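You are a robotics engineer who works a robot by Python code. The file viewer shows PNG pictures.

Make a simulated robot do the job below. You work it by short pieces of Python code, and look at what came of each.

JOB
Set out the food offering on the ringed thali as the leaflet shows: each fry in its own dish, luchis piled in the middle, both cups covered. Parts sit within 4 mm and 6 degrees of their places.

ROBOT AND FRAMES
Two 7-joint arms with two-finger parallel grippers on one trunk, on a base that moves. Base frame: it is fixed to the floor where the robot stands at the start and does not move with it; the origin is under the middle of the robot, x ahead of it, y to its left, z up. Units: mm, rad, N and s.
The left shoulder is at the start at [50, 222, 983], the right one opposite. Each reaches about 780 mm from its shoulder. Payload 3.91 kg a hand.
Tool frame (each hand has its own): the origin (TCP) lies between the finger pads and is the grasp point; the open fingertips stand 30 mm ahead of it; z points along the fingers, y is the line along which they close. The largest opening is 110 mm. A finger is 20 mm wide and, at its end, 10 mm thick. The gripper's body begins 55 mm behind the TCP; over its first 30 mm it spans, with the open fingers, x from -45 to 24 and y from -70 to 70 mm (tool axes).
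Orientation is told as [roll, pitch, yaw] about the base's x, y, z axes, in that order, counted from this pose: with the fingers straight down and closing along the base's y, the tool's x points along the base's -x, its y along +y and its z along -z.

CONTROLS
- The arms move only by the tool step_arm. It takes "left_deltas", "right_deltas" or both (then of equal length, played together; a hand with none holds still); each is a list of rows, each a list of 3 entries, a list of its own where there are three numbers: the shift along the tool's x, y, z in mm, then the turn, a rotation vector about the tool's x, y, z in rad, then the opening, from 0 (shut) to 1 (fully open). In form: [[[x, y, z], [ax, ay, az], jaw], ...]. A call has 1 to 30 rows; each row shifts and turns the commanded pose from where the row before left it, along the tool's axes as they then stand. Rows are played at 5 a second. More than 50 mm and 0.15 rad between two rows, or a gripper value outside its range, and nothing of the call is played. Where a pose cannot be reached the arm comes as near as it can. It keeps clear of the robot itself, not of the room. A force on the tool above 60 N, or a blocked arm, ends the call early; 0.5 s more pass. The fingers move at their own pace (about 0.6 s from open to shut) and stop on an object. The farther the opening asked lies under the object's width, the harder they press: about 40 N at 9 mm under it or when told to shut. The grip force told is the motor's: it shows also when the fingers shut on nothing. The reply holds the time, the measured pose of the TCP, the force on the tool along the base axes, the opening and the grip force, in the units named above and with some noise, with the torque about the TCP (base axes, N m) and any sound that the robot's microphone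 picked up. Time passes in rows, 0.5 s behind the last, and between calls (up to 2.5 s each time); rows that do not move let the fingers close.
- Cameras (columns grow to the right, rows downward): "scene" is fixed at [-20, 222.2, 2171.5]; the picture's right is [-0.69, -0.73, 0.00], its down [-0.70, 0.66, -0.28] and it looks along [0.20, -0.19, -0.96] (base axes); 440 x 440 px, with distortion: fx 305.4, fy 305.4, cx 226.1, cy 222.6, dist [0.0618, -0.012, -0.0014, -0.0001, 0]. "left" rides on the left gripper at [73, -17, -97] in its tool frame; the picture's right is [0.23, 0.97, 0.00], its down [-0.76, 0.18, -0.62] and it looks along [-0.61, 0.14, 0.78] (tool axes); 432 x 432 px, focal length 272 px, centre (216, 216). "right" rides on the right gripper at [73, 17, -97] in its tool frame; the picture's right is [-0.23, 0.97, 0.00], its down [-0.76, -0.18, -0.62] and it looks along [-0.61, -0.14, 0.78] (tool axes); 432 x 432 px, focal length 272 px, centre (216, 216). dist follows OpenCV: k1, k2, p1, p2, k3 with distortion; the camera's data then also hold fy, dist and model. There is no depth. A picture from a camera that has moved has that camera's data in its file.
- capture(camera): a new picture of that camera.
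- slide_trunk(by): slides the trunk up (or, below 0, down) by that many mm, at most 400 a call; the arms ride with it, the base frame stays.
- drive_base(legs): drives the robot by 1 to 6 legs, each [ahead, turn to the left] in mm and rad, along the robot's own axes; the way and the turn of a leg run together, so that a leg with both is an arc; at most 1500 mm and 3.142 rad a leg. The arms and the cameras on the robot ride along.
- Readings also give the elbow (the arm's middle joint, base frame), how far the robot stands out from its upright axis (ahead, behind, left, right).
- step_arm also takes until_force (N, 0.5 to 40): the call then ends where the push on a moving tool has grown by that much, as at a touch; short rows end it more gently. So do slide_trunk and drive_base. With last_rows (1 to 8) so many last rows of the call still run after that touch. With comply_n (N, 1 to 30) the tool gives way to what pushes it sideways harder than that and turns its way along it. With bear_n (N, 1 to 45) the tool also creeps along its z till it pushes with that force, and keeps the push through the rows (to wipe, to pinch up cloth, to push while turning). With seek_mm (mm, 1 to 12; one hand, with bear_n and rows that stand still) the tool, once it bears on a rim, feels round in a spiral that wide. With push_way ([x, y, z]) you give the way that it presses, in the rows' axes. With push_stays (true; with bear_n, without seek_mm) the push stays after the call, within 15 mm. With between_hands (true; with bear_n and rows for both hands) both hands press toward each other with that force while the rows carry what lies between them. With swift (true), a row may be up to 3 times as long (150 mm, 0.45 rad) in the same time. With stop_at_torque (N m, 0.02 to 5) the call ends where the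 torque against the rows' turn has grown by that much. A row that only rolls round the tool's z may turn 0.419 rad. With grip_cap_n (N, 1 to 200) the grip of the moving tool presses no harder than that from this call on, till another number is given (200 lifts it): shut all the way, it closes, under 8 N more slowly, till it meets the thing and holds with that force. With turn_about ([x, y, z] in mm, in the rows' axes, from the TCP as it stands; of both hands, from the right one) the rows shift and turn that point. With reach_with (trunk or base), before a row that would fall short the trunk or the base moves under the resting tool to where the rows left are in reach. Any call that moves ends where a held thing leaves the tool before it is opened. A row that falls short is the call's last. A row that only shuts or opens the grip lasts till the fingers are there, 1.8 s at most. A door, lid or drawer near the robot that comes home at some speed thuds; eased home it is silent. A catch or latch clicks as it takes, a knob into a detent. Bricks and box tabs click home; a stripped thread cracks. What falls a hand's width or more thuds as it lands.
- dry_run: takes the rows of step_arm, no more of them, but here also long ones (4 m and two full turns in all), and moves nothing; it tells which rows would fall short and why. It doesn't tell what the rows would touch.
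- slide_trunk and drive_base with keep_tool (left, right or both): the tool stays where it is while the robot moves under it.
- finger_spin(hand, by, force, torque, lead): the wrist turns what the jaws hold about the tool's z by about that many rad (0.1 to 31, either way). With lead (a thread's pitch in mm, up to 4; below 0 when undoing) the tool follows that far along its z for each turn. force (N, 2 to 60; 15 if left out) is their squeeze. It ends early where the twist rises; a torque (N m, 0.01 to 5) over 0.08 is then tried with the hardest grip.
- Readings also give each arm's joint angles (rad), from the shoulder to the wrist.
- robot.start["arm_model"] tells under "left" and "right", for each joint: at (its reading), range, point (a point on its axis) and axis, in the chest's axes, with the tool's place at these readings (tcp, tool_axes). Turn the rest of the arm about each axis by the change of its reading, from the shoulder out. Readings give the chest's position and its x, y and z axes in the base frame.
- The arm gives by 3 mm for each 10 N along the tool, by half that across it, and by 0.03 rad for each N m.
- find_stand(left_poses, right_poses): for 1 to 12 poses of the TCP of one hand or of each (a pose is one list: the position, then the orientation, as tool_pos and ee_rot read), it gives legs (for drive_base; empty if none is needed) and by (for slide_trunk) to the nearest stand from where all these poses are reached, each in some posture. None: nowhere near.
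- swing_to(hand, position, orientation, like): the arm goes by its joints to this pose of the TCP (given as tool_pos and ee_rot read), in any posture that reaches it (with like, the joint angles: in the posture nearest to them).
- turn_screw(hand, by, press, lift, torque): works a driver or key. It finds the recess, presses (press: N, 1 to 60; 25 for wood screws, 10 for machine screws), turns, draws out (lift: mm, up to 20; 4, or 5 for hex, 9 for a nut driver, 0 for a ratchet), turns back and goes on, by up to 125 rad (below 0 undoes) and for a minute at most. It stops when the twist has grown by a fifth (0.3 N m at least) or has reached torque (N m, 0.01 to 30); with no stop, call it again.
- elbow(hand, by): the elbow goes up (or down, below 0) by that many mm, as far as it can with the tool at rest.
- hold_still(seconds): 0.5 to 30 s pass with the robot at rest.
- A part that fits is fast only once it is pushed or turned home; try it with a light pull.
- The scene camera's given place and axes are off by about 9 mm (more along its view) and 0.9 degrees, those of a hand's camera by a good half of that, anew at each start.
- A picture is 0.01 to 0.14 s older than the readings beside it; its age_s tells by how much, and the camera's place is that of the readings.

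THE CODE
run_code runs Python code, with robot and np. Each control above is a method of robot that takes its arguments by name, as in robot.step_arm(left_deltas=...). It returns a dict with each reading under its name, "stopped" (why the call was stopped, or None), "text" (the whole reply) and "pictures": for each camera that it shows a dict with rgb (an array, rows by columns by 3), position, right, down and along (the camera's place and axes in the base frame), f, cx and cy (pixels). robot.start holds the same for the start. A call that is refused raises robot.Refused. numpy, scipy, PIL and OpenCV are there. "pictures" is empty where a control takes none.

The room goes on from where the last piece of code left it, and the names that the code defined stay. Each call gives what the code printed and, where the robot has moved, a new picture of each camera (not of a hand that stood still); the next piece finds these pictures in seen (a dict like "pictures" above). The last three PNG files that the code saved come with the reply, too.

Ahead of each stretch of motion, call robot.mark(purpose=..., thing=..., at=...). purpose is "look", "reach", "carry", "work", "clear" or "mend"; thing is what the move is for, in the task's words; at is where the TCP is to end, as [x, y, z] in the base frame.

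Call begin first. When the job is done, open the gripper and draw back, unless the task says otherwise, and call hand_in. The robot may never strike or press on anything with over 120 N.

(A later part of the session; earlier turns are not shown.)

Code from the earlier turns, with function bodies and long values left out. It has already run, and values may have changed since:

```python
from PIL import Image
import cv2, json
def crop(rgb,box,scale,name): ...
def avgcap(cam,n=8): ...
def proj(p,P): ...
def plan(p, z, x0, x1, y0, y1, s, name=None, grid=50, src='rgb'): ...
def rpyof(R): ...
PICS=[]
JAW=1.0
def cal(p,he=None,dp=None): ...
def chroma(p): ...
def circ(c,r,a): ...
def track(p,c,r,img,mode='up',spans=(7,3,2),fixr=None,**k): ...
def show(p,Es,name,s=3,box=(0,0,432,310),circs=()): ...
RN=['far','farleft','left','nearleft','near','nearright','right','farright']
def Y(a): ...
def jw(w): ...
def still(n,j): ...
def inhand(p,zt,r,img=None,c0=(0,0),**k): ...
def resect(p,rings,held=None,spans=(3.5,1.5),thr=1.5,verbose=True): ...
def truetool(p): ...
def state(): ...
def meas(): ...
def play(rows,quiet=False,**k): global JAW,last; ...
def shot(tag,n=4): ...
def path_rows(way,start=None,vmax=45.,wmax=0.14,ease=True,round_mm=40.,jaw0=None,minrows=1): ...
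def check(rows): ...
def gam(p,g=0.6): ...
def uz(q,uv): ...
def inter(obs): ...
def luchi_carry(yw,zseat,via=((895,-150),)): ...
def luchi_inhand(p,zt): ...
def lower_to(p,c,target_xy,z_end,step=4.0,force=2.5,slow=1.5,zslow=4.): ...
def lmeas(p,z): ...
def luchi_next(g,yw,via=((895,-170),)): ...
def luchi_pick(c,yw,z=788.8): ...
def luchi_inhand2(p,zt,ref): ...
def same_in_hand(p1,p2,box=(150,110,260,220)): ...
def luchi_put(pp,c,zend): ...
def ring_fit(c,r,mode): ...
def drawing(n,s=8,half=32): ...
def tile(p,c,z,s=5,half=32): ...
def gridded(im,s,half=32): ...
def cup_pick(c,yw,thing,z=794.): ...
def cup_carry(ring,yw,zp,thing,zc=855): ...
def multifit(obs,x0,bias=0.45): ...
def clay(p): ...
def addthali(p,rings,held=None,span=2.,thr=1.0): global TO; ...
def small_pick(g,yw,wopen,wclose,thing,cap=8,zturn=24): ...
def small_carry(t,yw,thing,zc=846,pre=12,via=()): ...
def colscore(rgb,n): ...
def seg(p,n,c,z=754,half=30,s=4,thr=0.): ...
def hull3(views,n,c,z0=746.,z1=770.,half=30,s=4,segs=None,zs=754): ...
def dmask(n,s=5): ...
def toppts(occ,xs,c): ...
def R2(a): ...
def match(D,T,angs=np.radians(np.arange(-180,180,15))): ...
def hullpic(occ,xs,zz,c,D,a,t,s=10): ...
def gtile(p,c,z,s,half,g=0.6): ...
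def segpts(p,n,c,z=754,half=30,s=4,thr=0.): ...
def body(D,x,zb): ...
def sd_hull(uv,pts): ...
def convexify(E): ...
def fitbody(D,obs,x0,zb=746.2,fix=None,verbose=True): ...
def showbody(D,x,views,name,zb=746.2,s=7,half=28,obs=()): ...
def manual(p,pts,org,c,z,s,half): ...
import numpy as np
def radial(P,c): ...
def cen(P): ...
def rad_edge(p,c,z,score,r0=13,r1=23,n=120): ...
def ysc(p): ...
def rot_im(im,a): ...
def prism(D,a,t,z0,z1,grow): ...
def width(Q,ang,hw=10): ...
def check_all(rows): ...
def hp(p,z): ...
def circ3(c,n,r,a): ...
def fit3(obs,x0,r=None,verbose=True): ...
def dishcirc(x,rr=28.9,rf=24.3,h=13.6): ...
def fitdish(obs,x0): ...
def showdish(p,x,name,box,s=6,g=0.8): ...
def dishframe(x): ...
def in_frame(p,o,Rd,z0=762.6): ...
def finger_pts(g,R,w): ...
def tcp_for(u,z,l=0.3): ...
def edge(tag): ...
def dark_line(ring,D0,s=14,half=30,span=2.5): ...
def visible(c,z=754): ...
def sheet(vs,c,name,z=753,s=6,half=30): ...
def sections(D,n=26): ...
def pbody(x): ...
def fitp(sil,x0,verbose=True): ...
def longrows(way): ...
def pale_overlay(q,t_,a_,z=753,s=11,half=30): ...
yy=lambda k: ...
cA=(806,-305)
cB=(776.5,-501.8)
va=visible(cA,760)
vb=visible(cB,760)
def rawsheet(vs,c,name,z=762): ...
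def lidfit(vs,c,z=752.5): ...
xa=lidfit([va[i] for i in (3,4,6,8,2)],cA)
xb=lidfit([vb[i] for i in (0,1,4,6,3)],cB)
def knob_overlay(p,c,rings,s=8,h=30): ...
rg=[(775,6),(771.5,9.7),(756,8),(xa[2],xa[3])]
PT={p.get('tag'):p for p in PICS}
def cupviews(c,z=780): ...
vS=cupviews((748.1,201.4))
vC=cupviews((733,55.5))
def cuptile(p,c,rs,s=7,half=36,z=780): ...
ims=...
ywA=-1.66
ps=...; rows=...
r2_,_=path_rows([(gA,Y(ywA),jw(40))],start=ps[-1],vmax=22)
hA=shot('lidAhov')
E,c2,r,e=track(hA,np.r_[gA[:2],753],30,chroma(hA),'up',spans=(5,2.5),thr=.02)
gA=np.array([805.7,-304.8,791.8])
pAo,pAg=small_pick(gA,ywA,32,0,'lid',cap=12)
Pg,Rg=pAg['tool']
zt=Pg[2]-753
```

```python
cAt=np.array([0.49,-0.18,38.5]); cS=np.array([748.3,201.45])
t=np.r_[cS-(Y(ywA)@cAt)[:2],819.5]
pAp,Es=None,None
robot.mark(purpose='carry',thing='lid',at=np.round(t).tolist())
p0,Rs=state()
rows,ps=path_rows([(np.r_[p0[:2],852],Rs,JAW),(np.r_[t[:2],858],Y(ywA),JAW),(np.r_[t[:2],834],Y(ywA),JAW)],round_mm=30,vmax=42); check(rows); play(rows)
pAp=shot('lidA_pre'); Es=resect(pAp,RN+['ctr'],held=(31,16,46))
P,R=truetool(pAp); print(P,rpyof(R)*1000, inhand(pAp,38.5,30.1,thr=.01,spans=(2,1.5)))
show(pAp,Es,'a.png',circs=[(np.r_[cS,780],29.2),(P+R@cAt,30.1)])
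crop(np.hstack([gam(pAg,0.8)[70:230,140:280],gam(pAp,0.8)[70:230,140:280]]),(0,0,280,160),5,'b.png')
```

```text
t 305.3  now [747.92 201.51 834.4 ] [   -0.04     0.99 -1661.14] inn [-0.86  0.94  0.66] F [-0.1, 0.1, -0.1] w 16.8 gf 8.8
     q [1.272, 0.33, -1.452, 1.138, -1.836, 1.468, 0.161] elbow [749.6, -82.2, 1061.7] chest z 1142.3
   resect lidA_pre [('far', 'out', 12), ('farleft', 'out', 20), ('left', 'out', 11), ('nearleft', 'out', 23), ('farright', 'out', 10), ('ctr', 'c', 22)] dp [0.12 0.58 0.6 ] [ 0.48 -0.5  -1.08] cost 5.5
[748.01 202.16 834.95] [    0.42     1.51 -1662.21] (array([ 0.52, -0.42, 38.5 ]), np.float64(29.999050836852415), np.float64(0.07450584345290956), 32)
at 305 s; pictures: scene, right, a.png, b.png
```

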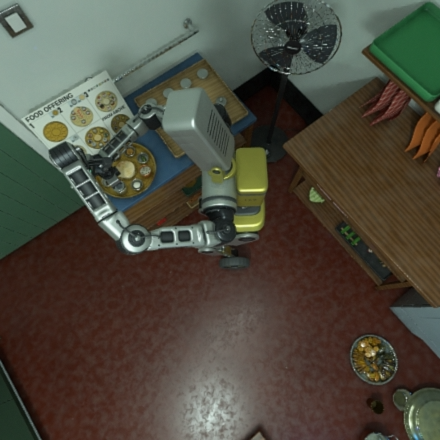

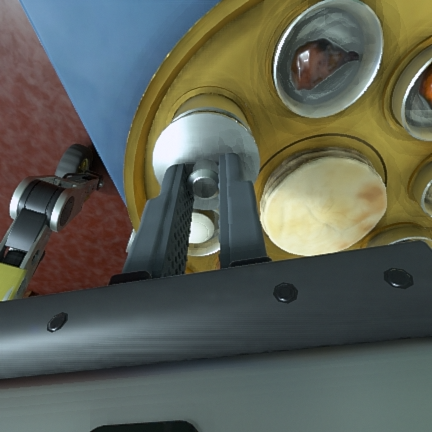

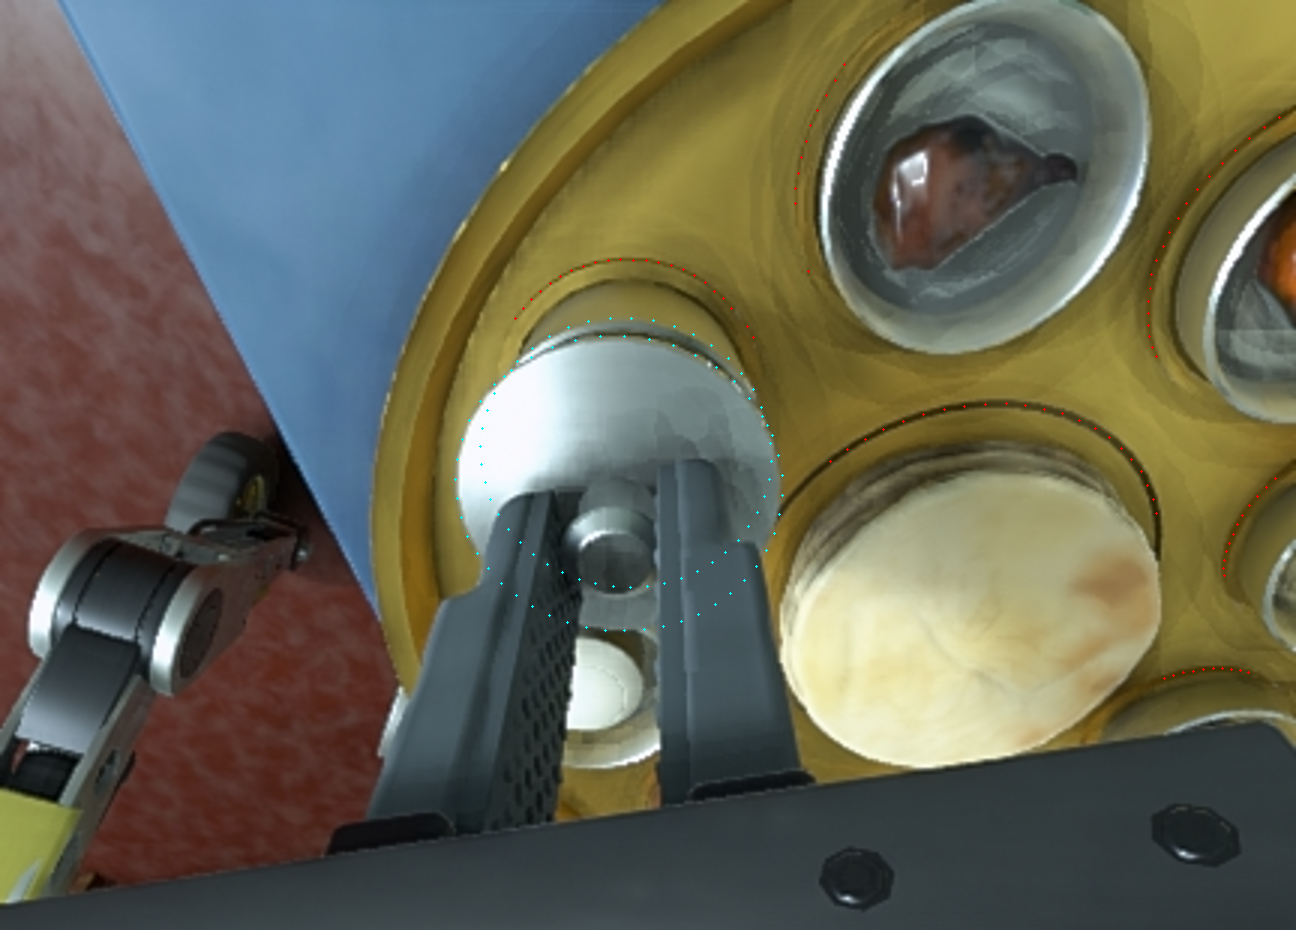

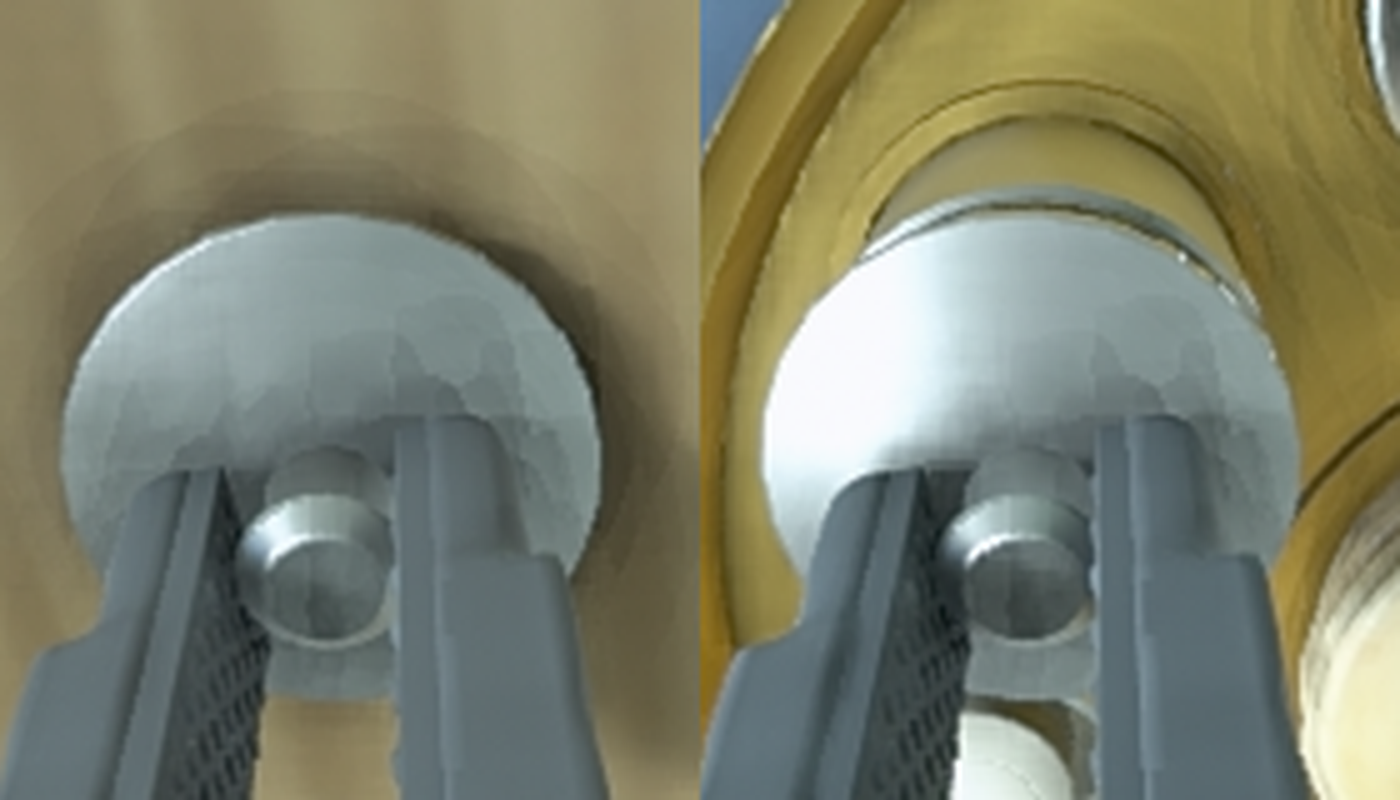

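```python
cAt=np.array([0.5,-0.33,38.5]); robot.mark(purpose='carry',thing='lid',at=np.round(t).tolist())
def lid_lower(p,c,tg,z_mid=827.5):
    P,R=truetool(p); d=(P+R@c)[:2]-tg; print('   off',d); p0,Rs=state()
    rows,_=path_rows([(p0-np.r_[d,P[2]-z_mid],Rs,JAW)],vmax=3.5,ease=False); play(rows,quiet=True)
    q=shot('lid_mid',3); resect(q,RN+['ctr'],held=(31,16,46)); P,R=truetool(q); d=(P+R@c)[:2]-tg; print('   off',d,P[2])
    if np.linalg.norm(d)>1.5: return q
    p0,Rs=state(); pa=p0-np.r_[d*0.8,1.2]
    r1_,_=path_rows([(pa,Rs,JAW)],vmax=2,ease=False); r2_,_=path_rows([(np.r_[pa[:2],p0[2]-(P[2]-818)],Rs,JAW)],start=(pa,Rs),vmax=1.0,ease=False)
    play(r1_+r2_,until_force=2.5,quiet=True)
    q=shot('lid_seat',3); Es=resect(q,RN+['ctr'],held=(31,16,46)); P,R=truetool(q); print('   TCP',P,'lid',P+R@c,tg,inhand(q,c[2],30.1,thr=.01,spans=(2,1.5)))
    show(q,Es,'a.png',circs=[(np.r_[tg,780],29.2)]); return q
pAs=lid_lower(pAp,cAt,cS)
crop(np.hstack([gam(pAp,0.8)[70:230,140:280],gam(pAs,0.8)[70:230,140:280]]),(0,0,280,160),5,'b.png')
```

```text
off [-0.55  1.3 ]
t 306.2  now [748.57 199.49 827.71] [    0.44     2.59 -1660.9 ] inn [-0.34 -0.66  1.65] F [0.3, -0.2, 0.1] w 16.8 gf 8.8
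   resect lid_mid [('far', 'out', 11), ('farleft', 'out', 19), ('left', 'out', 12), ('nearleft', 'out', 23), ('farright', 'out', 9), ('ctr', 'c', 22)] dp [0.28 0.39 0.1 ] [ 0.91 -0.42 -1.99] cost 7.1
   off [ 0.2  -0.78] 827.731719641789
t 309.1 STOPPED: stopped in row 10 (right hand): the force on the tool changed by as much as was asked; the commanded pose now lies on the row's line, as far along as the tool got now [748.48 200.75 819.8 ] [   -0.9      3.37 -1661.97] inn [-0.05  0.41  2.4 ] F [0.4, -0.7, 0.4] w 16.8 gf 8.4
    ["stopped in row 10 (right hand): the force on the tool changed by as much as was asked; the commanded pose now lies on the row's line, as far along as the tool got"]
   resect lid_seat [('far', 'out', 8), ('farleft', 'out', 17), ('left', 'out', 15), ('nearleft', 'out', 21), ('ctr', 'c', 22)] dp [ 0.14 -0.31  0.07] [-0.24 -0.45 -1.7 ] cost 7.1
   TCP [748.55 200.45 819.87] lid [748.26 201.11 781.37] [748.3  201.45] (array([ 0.26, -0.33, 38.5 ]), np.float64(30.161546120867833), np.float64(0.10498043617261743), 37)
at 309 s; pictures: scene, right, a.png, b.png
```

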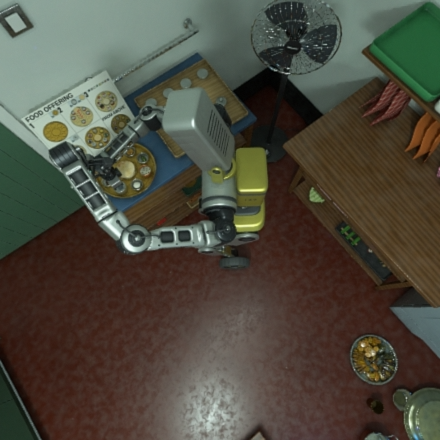

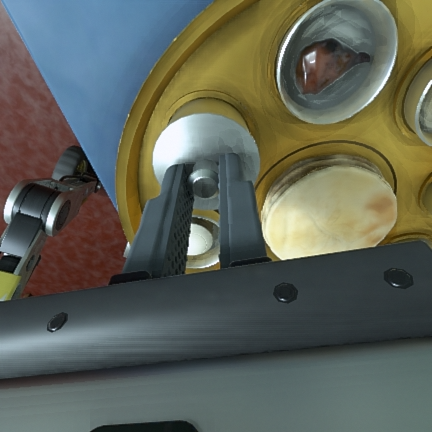

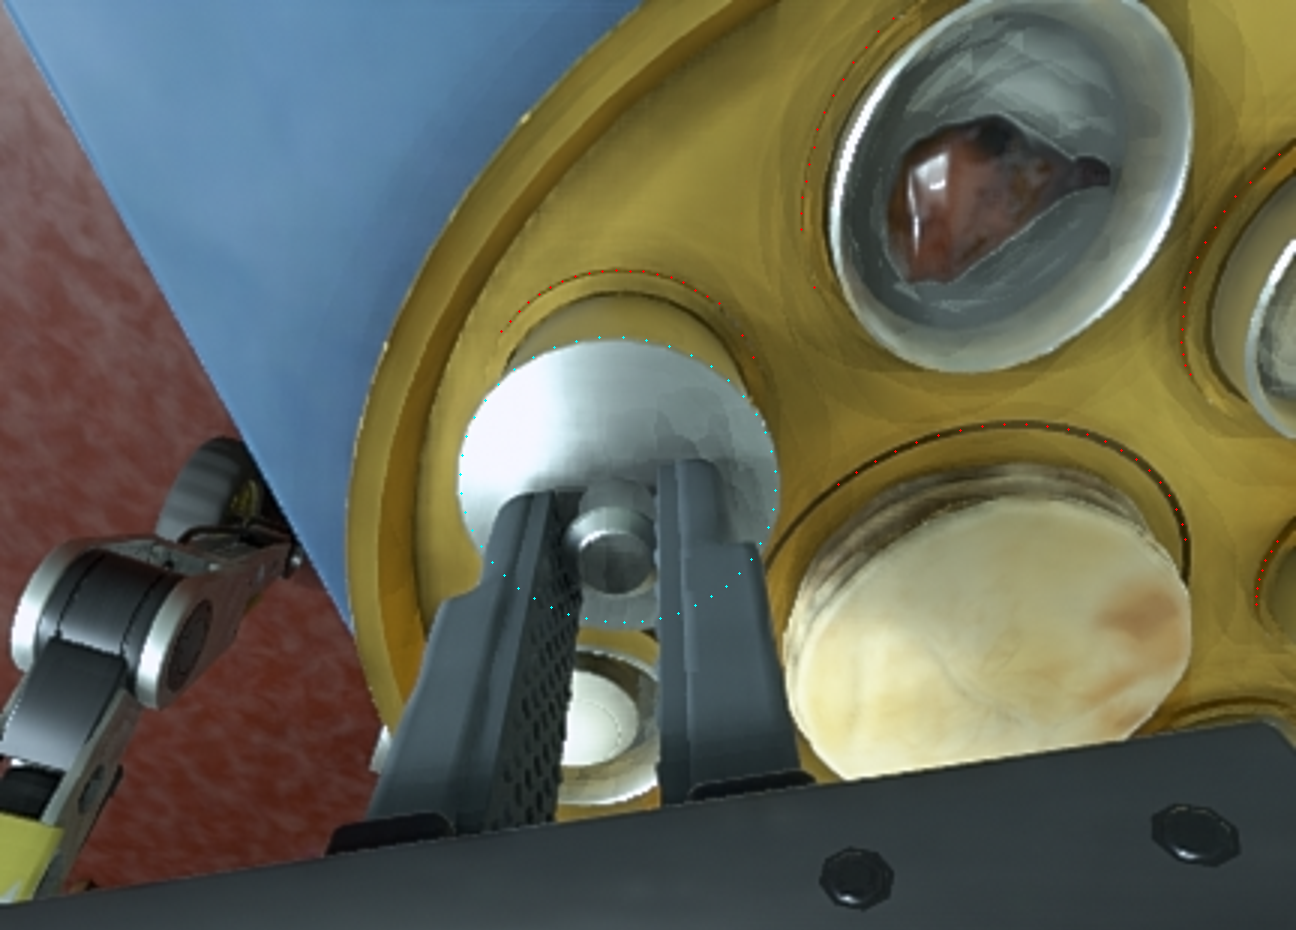

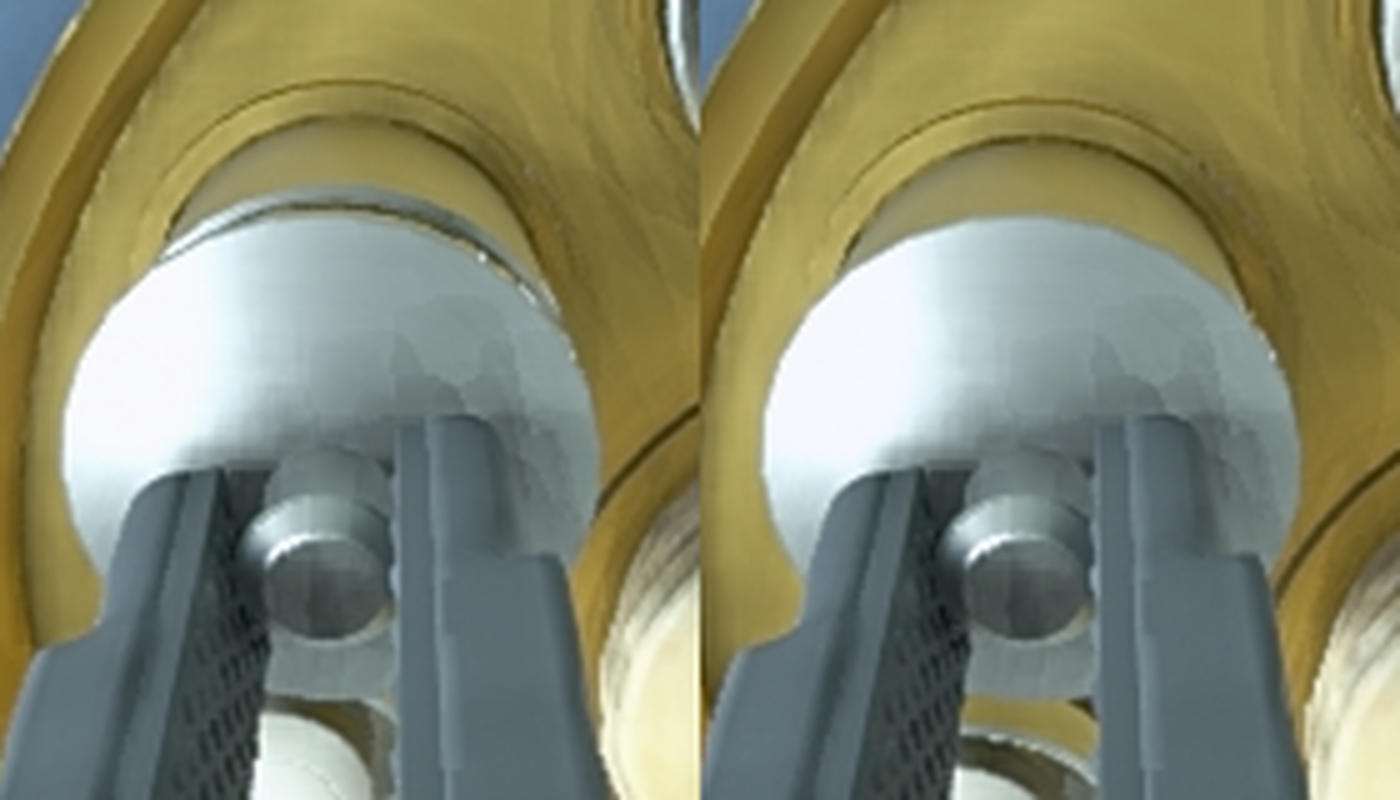

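```python
p0,Rs=state(); gB=np.array([776.8,-502.0,791.8])
robot.mark(purpose='clear',thing='lid',at=np.round(np.r_[p0[:2],858]).tolist())
play(still(2,jw(36)),quiet=True)
q=shot('lidA_rel',3); print(inhand(q,38.5,30.1,thr=.01,spans=(2,1.5)))
crop(np.hstack([gam(pAs,0.8)[70:230,140:280],gam(q,0.8)[70:230,140:280]]),(0,0,280,160),5,'a.png')
rows,ps=path_rows([(np.r_[p0[:2],858],Rs,JAW),(np.array([775,-470,854.]),Y(ywA),jw(40)),(np.r_[gB[:2],832],Y(ywA),jw(40))],round_mm=28,vmax=46); print(len(rows))
r2_,_=path_rows([(gB,Y(ywA),jw(40))],start=ps[-1],vmax=22); check_all(rows+r2_)
robot.mark(purpose='reach',thing='second lid',at=np.round(gB).tolist()); play(rows)
hB=shot('lidBhov')
E,c2,r,e=track(hB,np.r_[gB[:2],753],30,chroma(hB),'up',spans=(5,2.5),thr=.02); print(len(E),c2,r,e)
Image.fromarray(knob_overlay(hB,c2,[(775,6),(771,9.3),(757.5,7.3),(753,r)],h=36)).resize((800,800)).save('b.png')
```

```text
t 309.9  now [748.48 200.75 819.77] [   -0.91     3.34 -1661.97] inn [-0.   -0.   -0.04] F [0.4, -0.4, 0.0] w 35.9 gf 0.1
(array([ 0.38, -0.4 , 38.5 ]), np.float64(30.08130559746039), np.float64(0.07783261466910218), 42)
20
t 314.3  now [ 777.15 -502.05  832.28] [   -0.12     0.72 -1662.01] inn [ 0.58 -0.09  0.46] F [-0.1, -0.3, -0.9] w 39.8 gf 0.1
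     q [1.122, 2.309, -1.953, 1.789, -1.367, 0.822, -1.306] elbow [563.5, -522.9, 1211.2] chest z 1141.9
59 [ 775.7  -501.98  753.  ] 30.194618113253522 0.08142886362201196
at 314 s; pictures: scene, right, a.png, b.png
```

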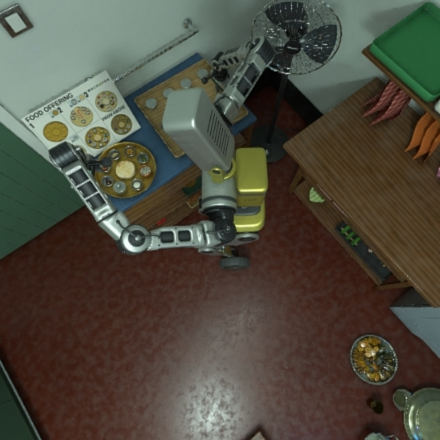

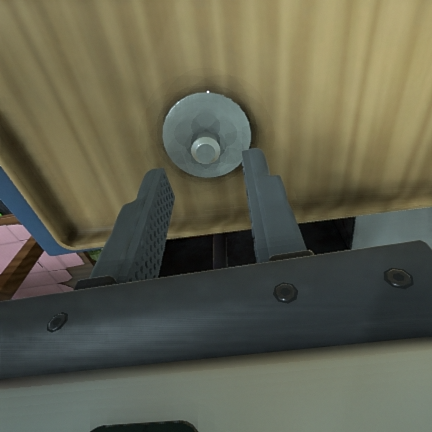

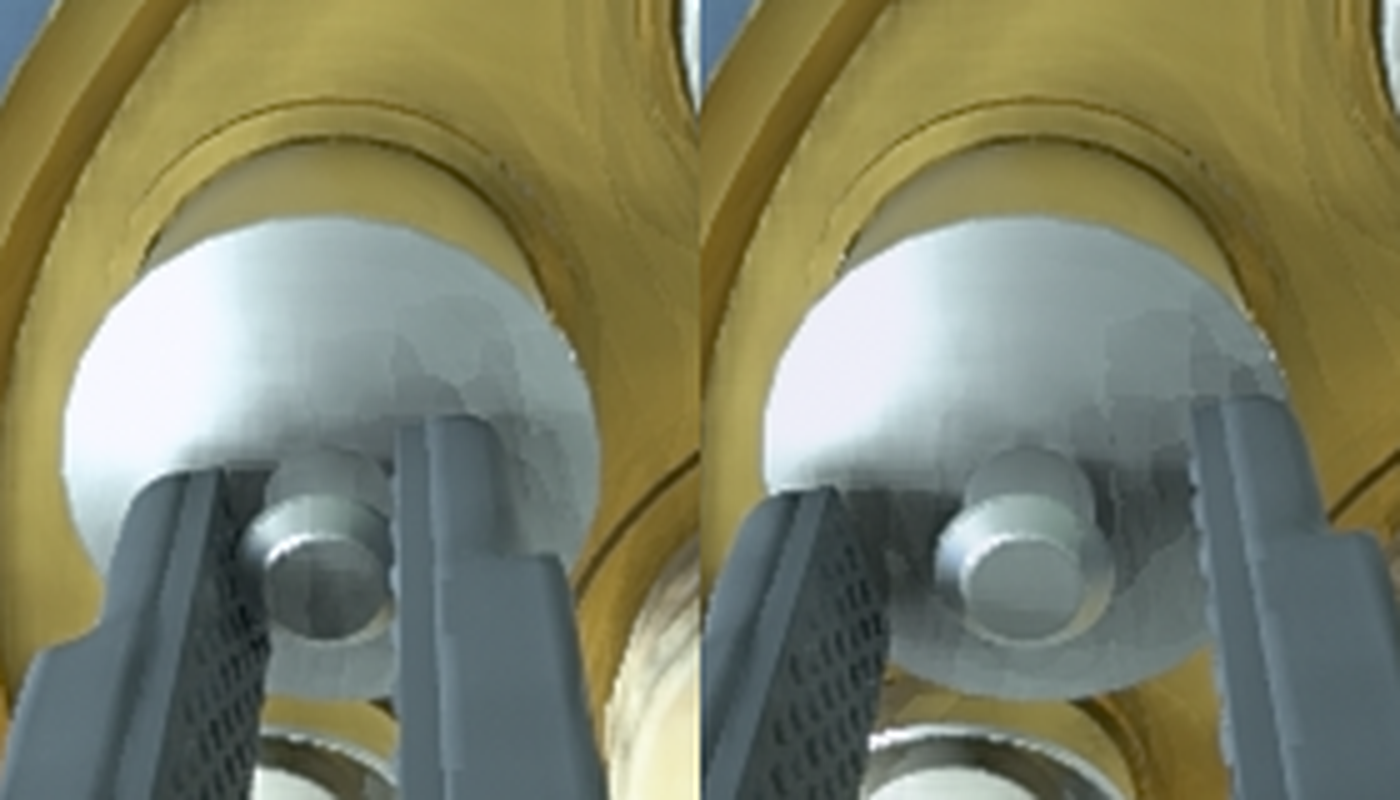

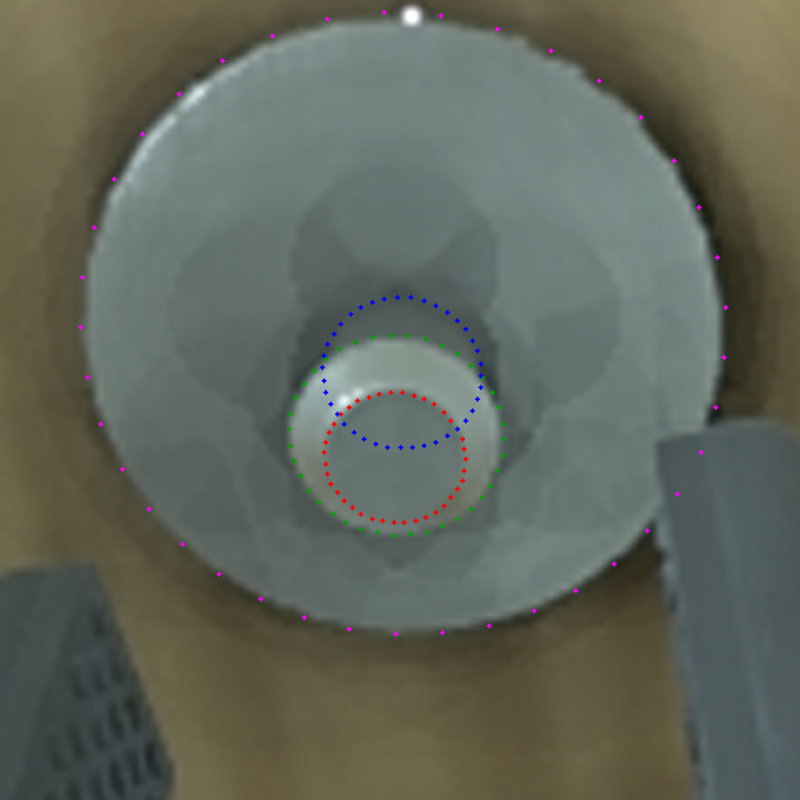

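```python
gB=np.array([775.8,-502.1,791.6])
pBo,pBg=small_pick(gB,ywA,32,0,'second lid',cap=12)
Pg,Rg=pBg['tool']; zt=Pg[2]-753
print(inhand(pBo,pBo['tool'][0][2]-753,30.1,thr=.02,spans=(5,2)),inhand(pBg,zt,30.1,thr=.02,spans=(5,2)))
tags=['cupT_seat','sweet_rel','sweet_pre','nudge_pre2','V','pale_up','green_chk','green_rel3']
ims=[cuptile(PT[k],(732.9,56.0),(28.9,26.9),s=5.5,half=33) for k in tags]
Image.fromarray(np.vstack([np.hstack(ims[:4]),np.hstack(ims[4:])])).save('a.png')
```

```text
t 315.9  now [ 776.05 -502.59  791.66] [   -0.79     1.4  -1658.6 ] inn [ 0.42 -0.82  0.09] F [0.2, 0.0, 0.8] w 33.7 gf 0.0
t 317.7  now [ 776.05 -502.7   791.61] [   -1.03     1.59 -1658.39] inn [ 0.24 -0.66 -0.02] F [-0.1, -0.2, -0.2] w 16.8 gf 10.4
(array([ 0.3 ,  0.14, 38.66]), np.float64(30.116056255107363), np.float64(0.08726606430685635), 41) (array([ 0.34, -0.09, 38.61]), np.float64(30.115513701657708), np.float64(0.09765865211518232), 38)
at 318 s; pictures: scene, right, a.png
```

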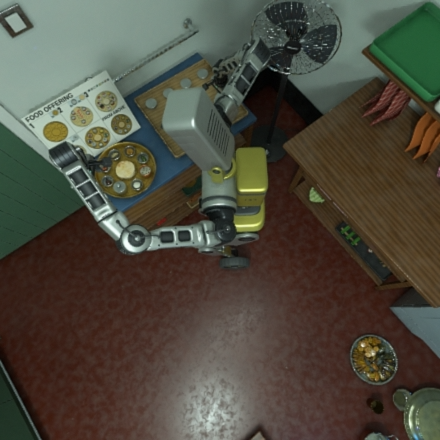

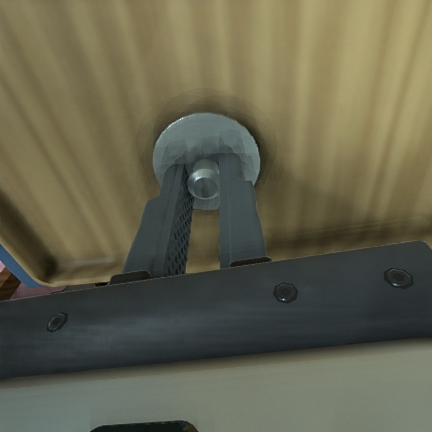

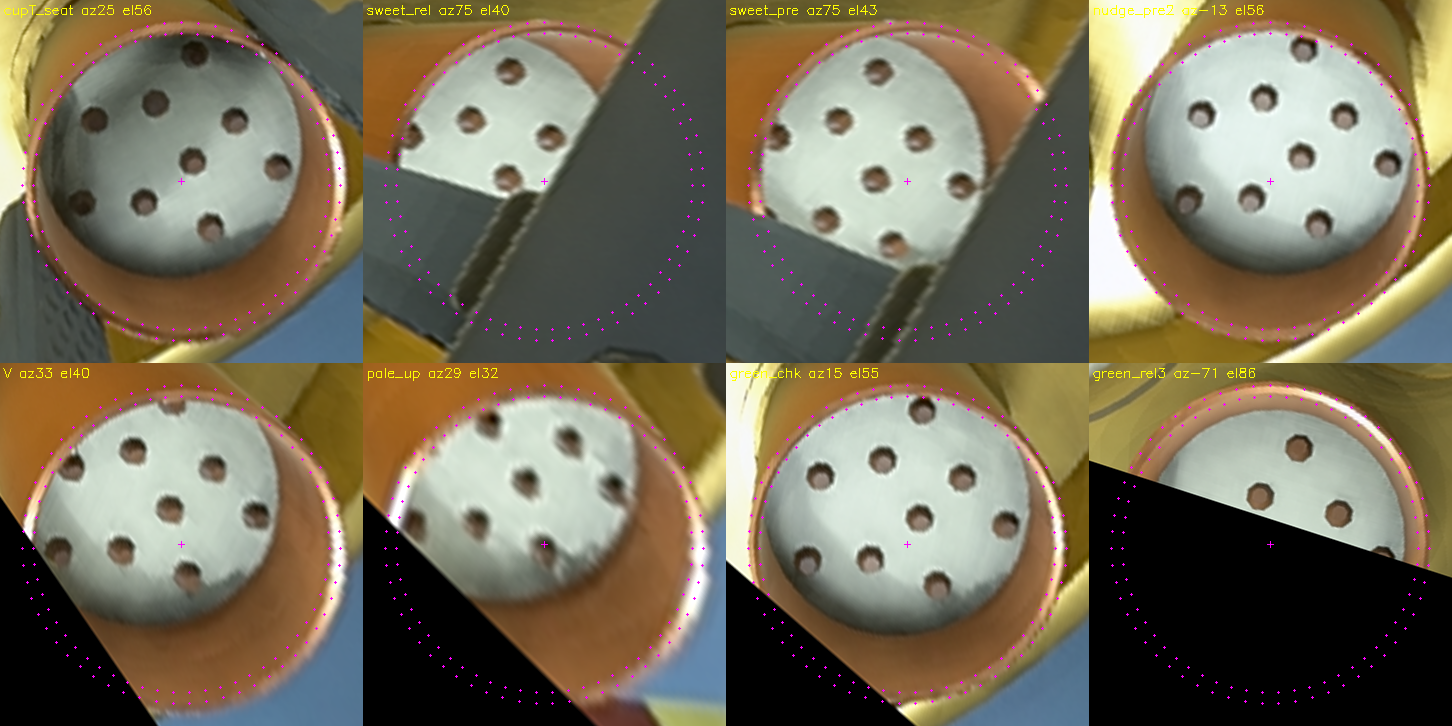

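```python
cBt=np.array([0.35,-0.25,38.6]); cC=np.array([733.3,56.0])
t=np.r_[cC-(Y(ywA)@cBt)[:2],819.8]
robot.mark(purpose='carry',thing='second lid',at=np.round(t).tolist())
p0,Rs=state()
rows,ps=path_rows([(np.r_[p0[:2]+[0,4],846],Rs,JAW),(np.r_[t[:2],858],Y(ywA),JAW),(np.r_[t[:2],835],Y(ywA),JAW)],round_mm=28,vmax=42); check(rows); play(rows)
pBp=shot('lidB_pre'); Es=resect(pBp,RN+['ctr'],held=(31,16,46))
P,R=truetool(pBp); print(P,rpyof(R)*1000, inhand(pBp,38.6,30.1,thr=.01,spans=(2,1.5)))
show(pBp,Es,'a.png',circs=[(P+R@cBt,30.1)])
im=np.array(Image.fromarray(gam(pBp,0.9)[80:170,145:270]).resize((1250,900),Image.BICUBIC))
for r,col in ((28.9,(0,255,255)),(26.9,(255,0,255))):
    for u,v in proj(cal(pBp),circ(np.r_[cC,780.5],r,np.linspace(0,6.283,90))): cv2.circle(im,(int((u+.5-145)*10),int((v+.5-80)*10)),2,col,-1)
Image.fromarray(im).save('b.png')
```

```text
t 321.7  now [733.63  54.74 834.49] [    0.41    -0.8  -1658.44] inn [ 0.19 -1.48 -0.85] F [-1.0, -0.8, -0.6] w 16.8 gf 10.5
     q [1.18, 0.822, -1.459, 1.833, -1.873, 1.471, 0.363] elbow [791.7, -224.4, 1062.2] chest z 1140.2
   resect lidB_pre [('near', 'out', 7), ('nearright', 'out', 23), ('right', 'out', 24), ('farright', 'out', 20), ('ctr', 'c', 16)] dp [-0.24 -0.18  0.19] [-0.1   0.14  0.37] cost 7.4
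[733.4   54.54 834.69] [    0.28    -0.91 -1658.06] (array([ 0.12, -0.31, 38.6 ]), np.float64(30.184701229283736), np.float64(0.15097173450442192), 34)
at 322 s; pictures: scene, right, a.png, b.png
```

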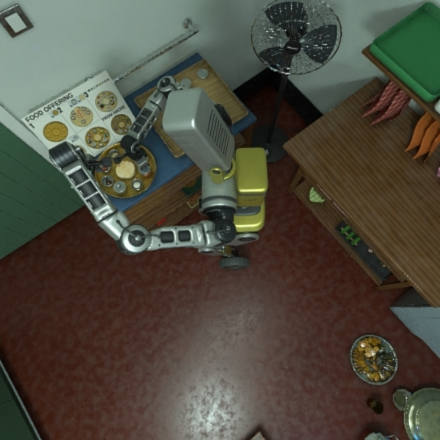

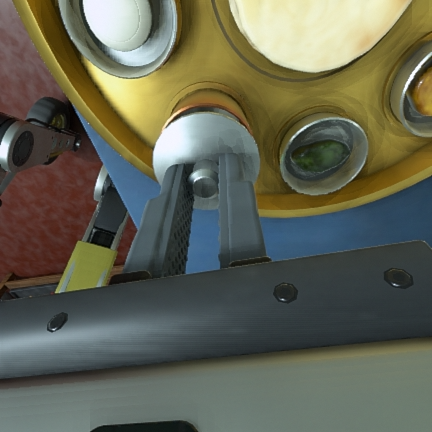

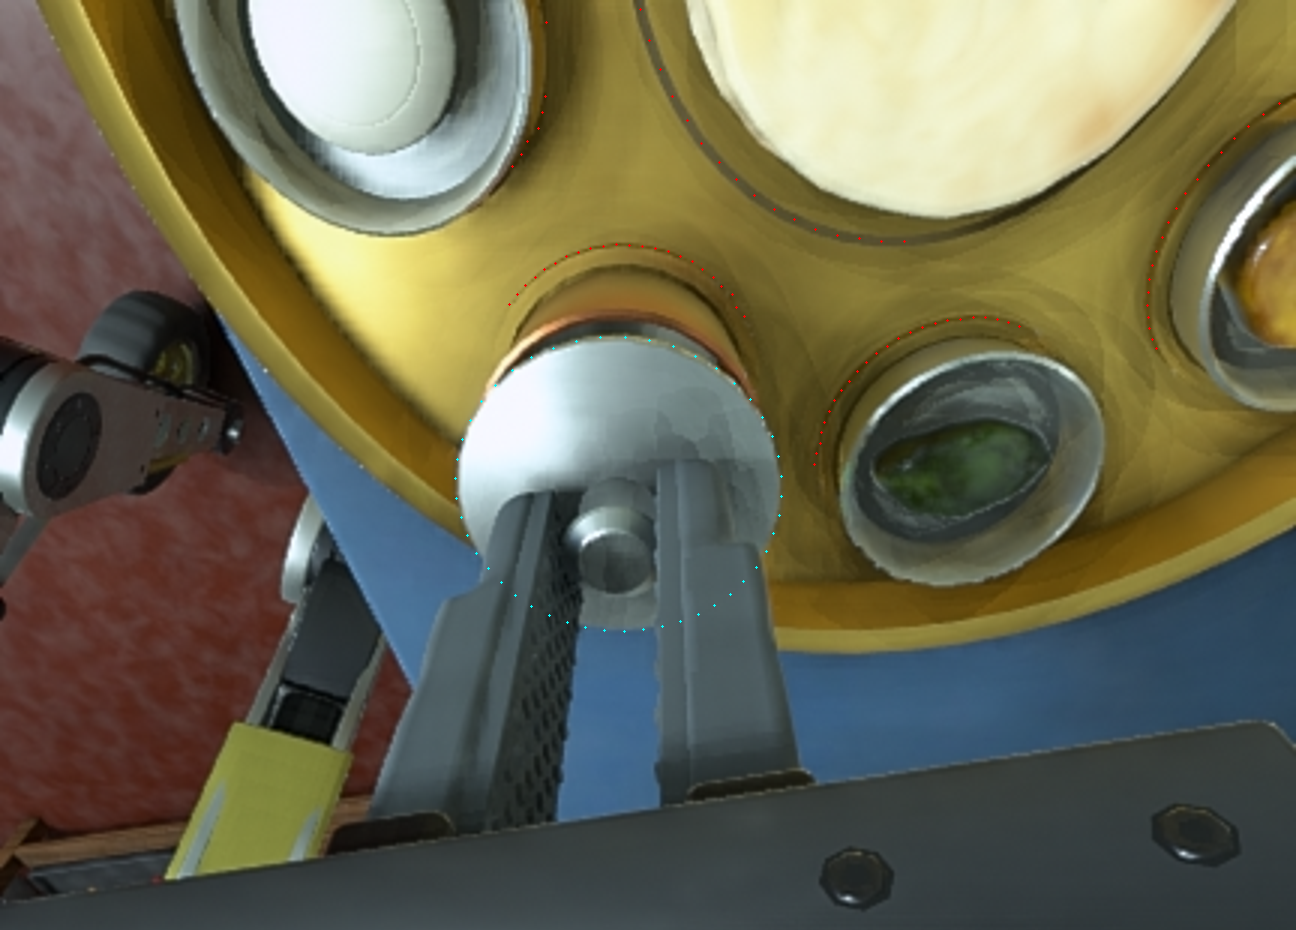

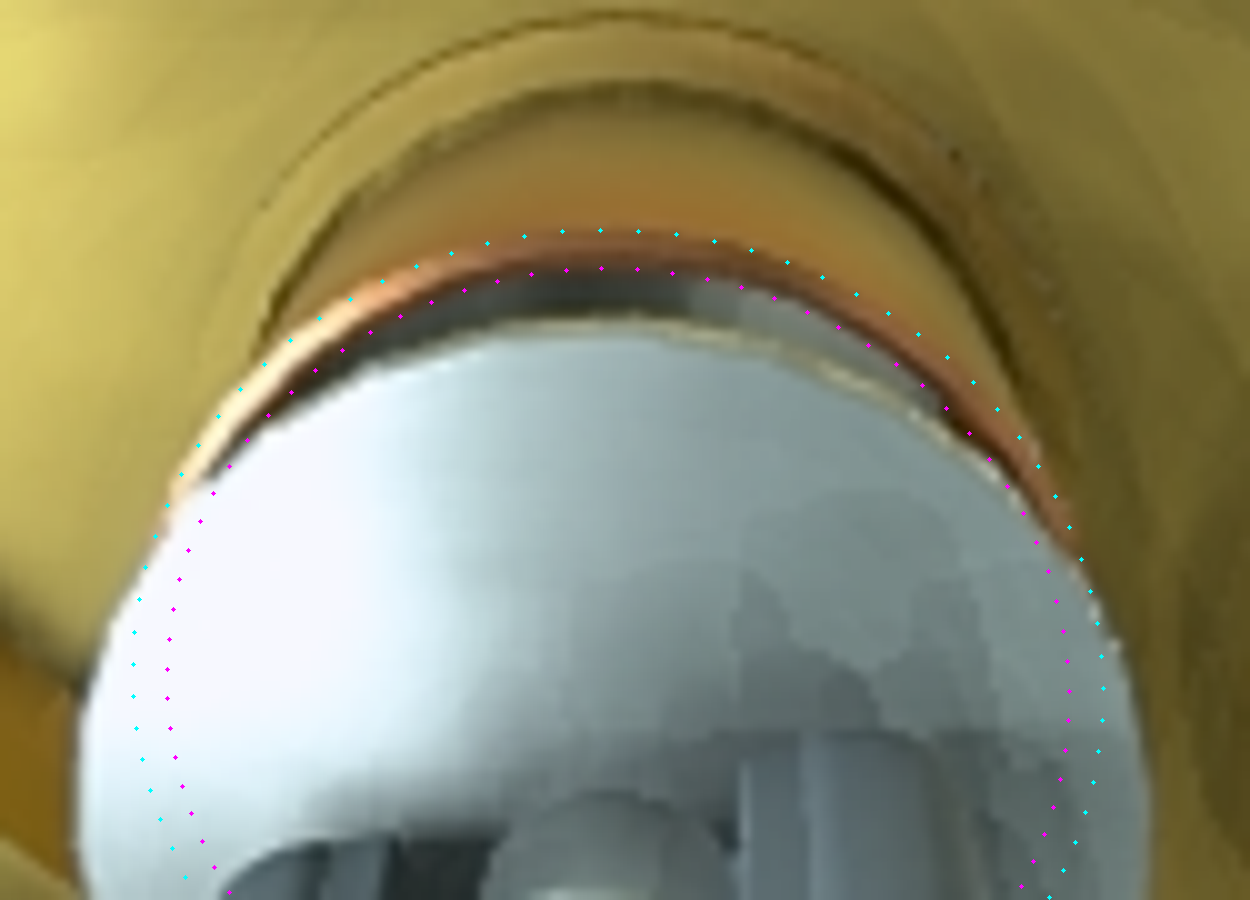

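```python
robot.mark(purpose='carry',thing='second lid',at=np.round(t).tolist())
pBs=lid_lower(pBp,cBt,cC)
crop(np.hstack([gam(pBp,0.8)[70:230,140:280],gam(pBs,0.8)[70:230,140:280]]),(0,0,280,160),5,'b.png')
```

```text
off [-0.11 -1.12]
t 322.7  now [733.77  56.19 827.87] [    1.32    -0.56 -1658.48] inn [ 0.17 -0.33  0.45] F [0.6, 0.0, 0.1] w 16.8 gf 10.7
   resect lid_mid [('near', 'out', 6), ('nearright', 'out', 20), ('right', 'out', 22), ('farright', 'out', 18), ('ctr', 'c', 15)] dp [-0.25 -0.28 -0.2 ] [-0.1   0.29  0.31] cost 6.2
   off [0.04 0.23] 827.6799397837932
t 325.3 STOPPED: stopped in row 10 (right hand): the force on the tool changed by as much as was asked; the commanded pose now lies on the row's line, as far along as the tool got now [732.68  56.02 819.88] [    1.35     0.37 -1656.98] inn [-1.01 -0.1   1.85] F [1.0, 0.7, 0.3] w 16.8 gf 10.2
    ["stopped in row 10 (right hand): the force on the tool changed by as much as was asked; the commanded pose now lies on the row's line, as far along as the tool got"]
   resect lid_seat [('near', 'out', 10), ('nearright', 'out', 20), ('right', 'out', 22), ('farright', 'out', 17), ('ctr', 'c', 15)] dp [ 0.31 -0.09  0.4 ] [ 0.2   0.19 -0.88] cost 7.6
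   TCP [732.91  55.97 820.27] lid [732.74  56.36 781.67] [733.3  56. ] (array([ 0.45, -0.26, 38.6 ]), np.float64(30.110911463537896), np.float64(0.061277010834761114), 39)
at 325 s; pictures: scene, right, a.png, b.png
```

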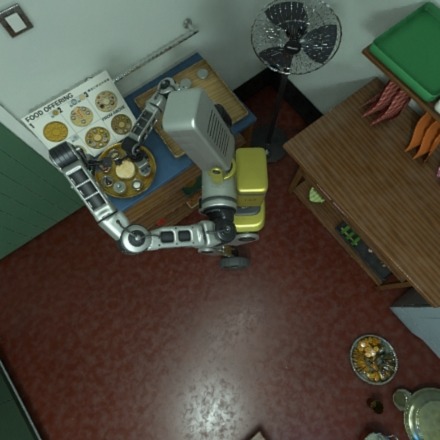

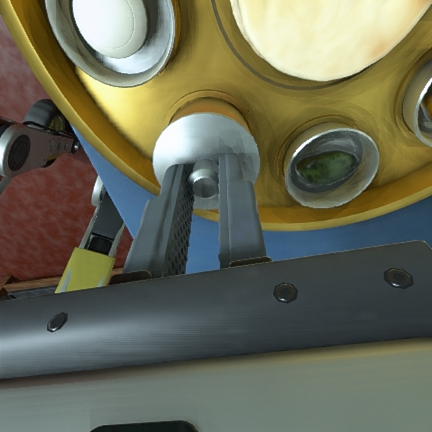

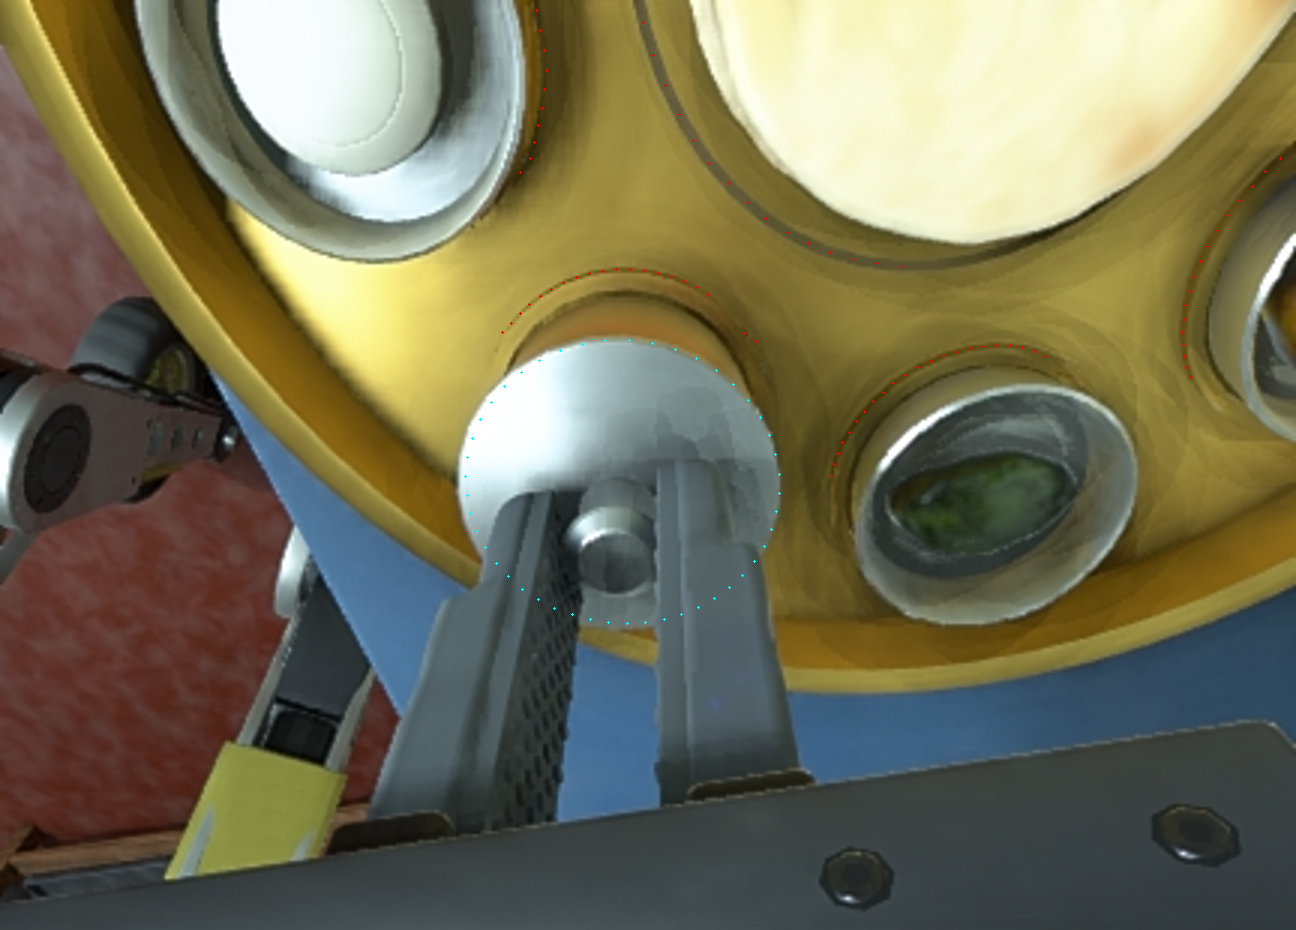

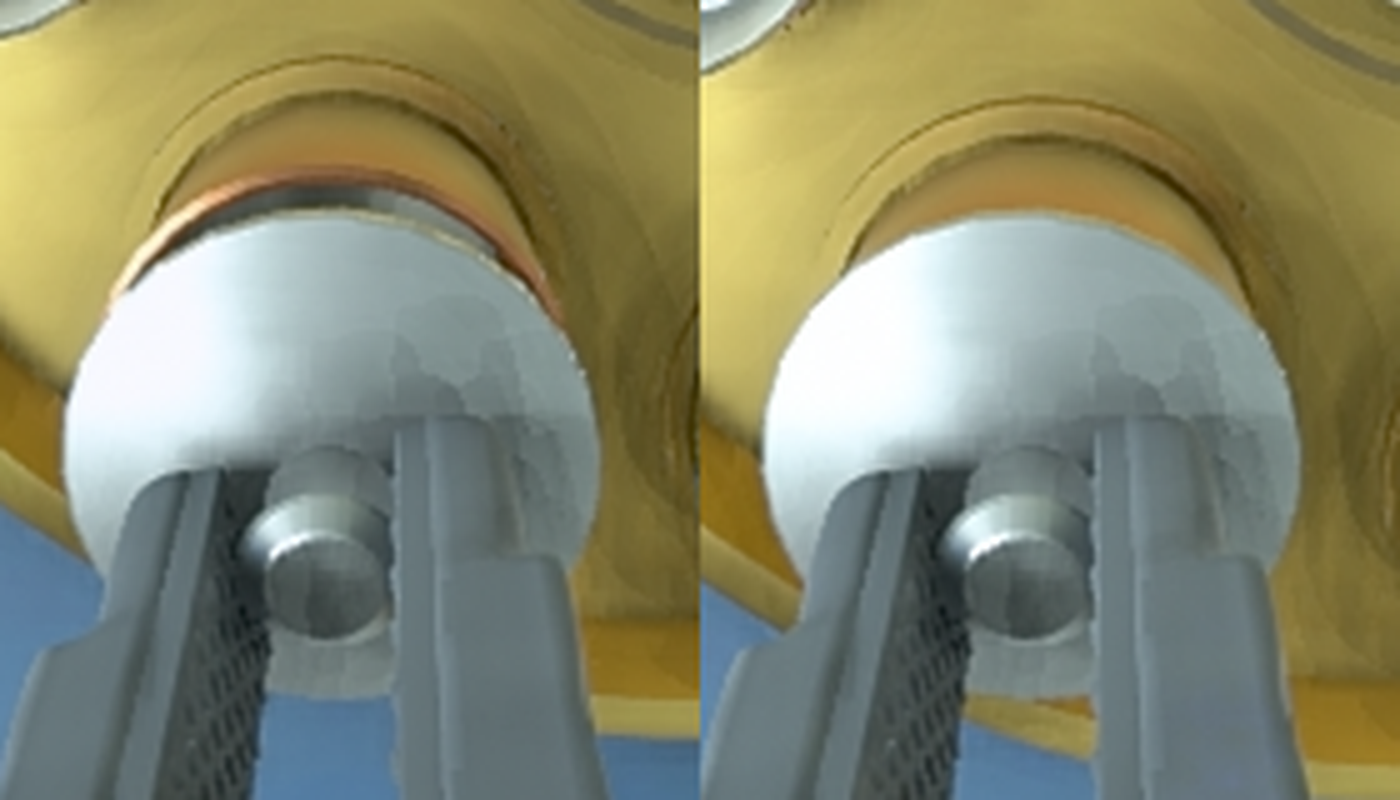

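```python
p0,Rs=state(); pe=np.array([712,115,990.])
robot.mark(purpose='clear',thing='second lid',at=pe.tolist())
rows,ps=path_rows([(np.r_[p0[:2],866],Rs,jw(50)),(pe,Y(-0.62),1.0)],round_mm=24,vmax=40,jaw0=jw(36)); check(rows)
play(still(2,jw(36)),quiet=True); play(rows)
pF=shot('final',8); Es=resect(pF,RN+['ctr'])
crop(pF['rgb'],(0,0,432,310),3,'a.png')
plan(cal(pF),757,655,972,-37,280,3.4,'b.png',0)
lf=avgcap('left',6); crop(lf['rgb'],(0,0,200,160),5,'c.png')
```

```text
t 326.1  now [732.61  55.99 819.88] [    1.32     0.34 -1656.97] inn [-0.1  -0.05  0.  ] F [0.2, 0.8, -0.2] w 35.5 gf 0.0
t 328.9  now [712.4  115.21 989.95] [  -1.15   -0.65 -620.4 ] inn [ 0.67  0.34 -0.09] F [1.3, 0.7, 0.0] w 109.6 gf 0.1
     q [1.491, 0.623, -1.337, 1.724, -1.606, 1.77, -0.595] elbow [790.7, -154.1, 1127.4] chest z 1140.2
   resect final [('far', 'out', 10), ('farleft', 'out', 13), ('left', 'out', 18), ('nearleft', 'out', 20), ('near', 'out', 15), ('nearright', 'out', 22), ('right', 'out', 13), ('farright', 'out', 23), ('ctr', 'c', 37)] dp [ 0.86 -0.62 -0.97] [ 0.34 -0.28 -0.05] cost 12.1
at 329 s; pictures: scene, right, a.png, b.png, c.png
```

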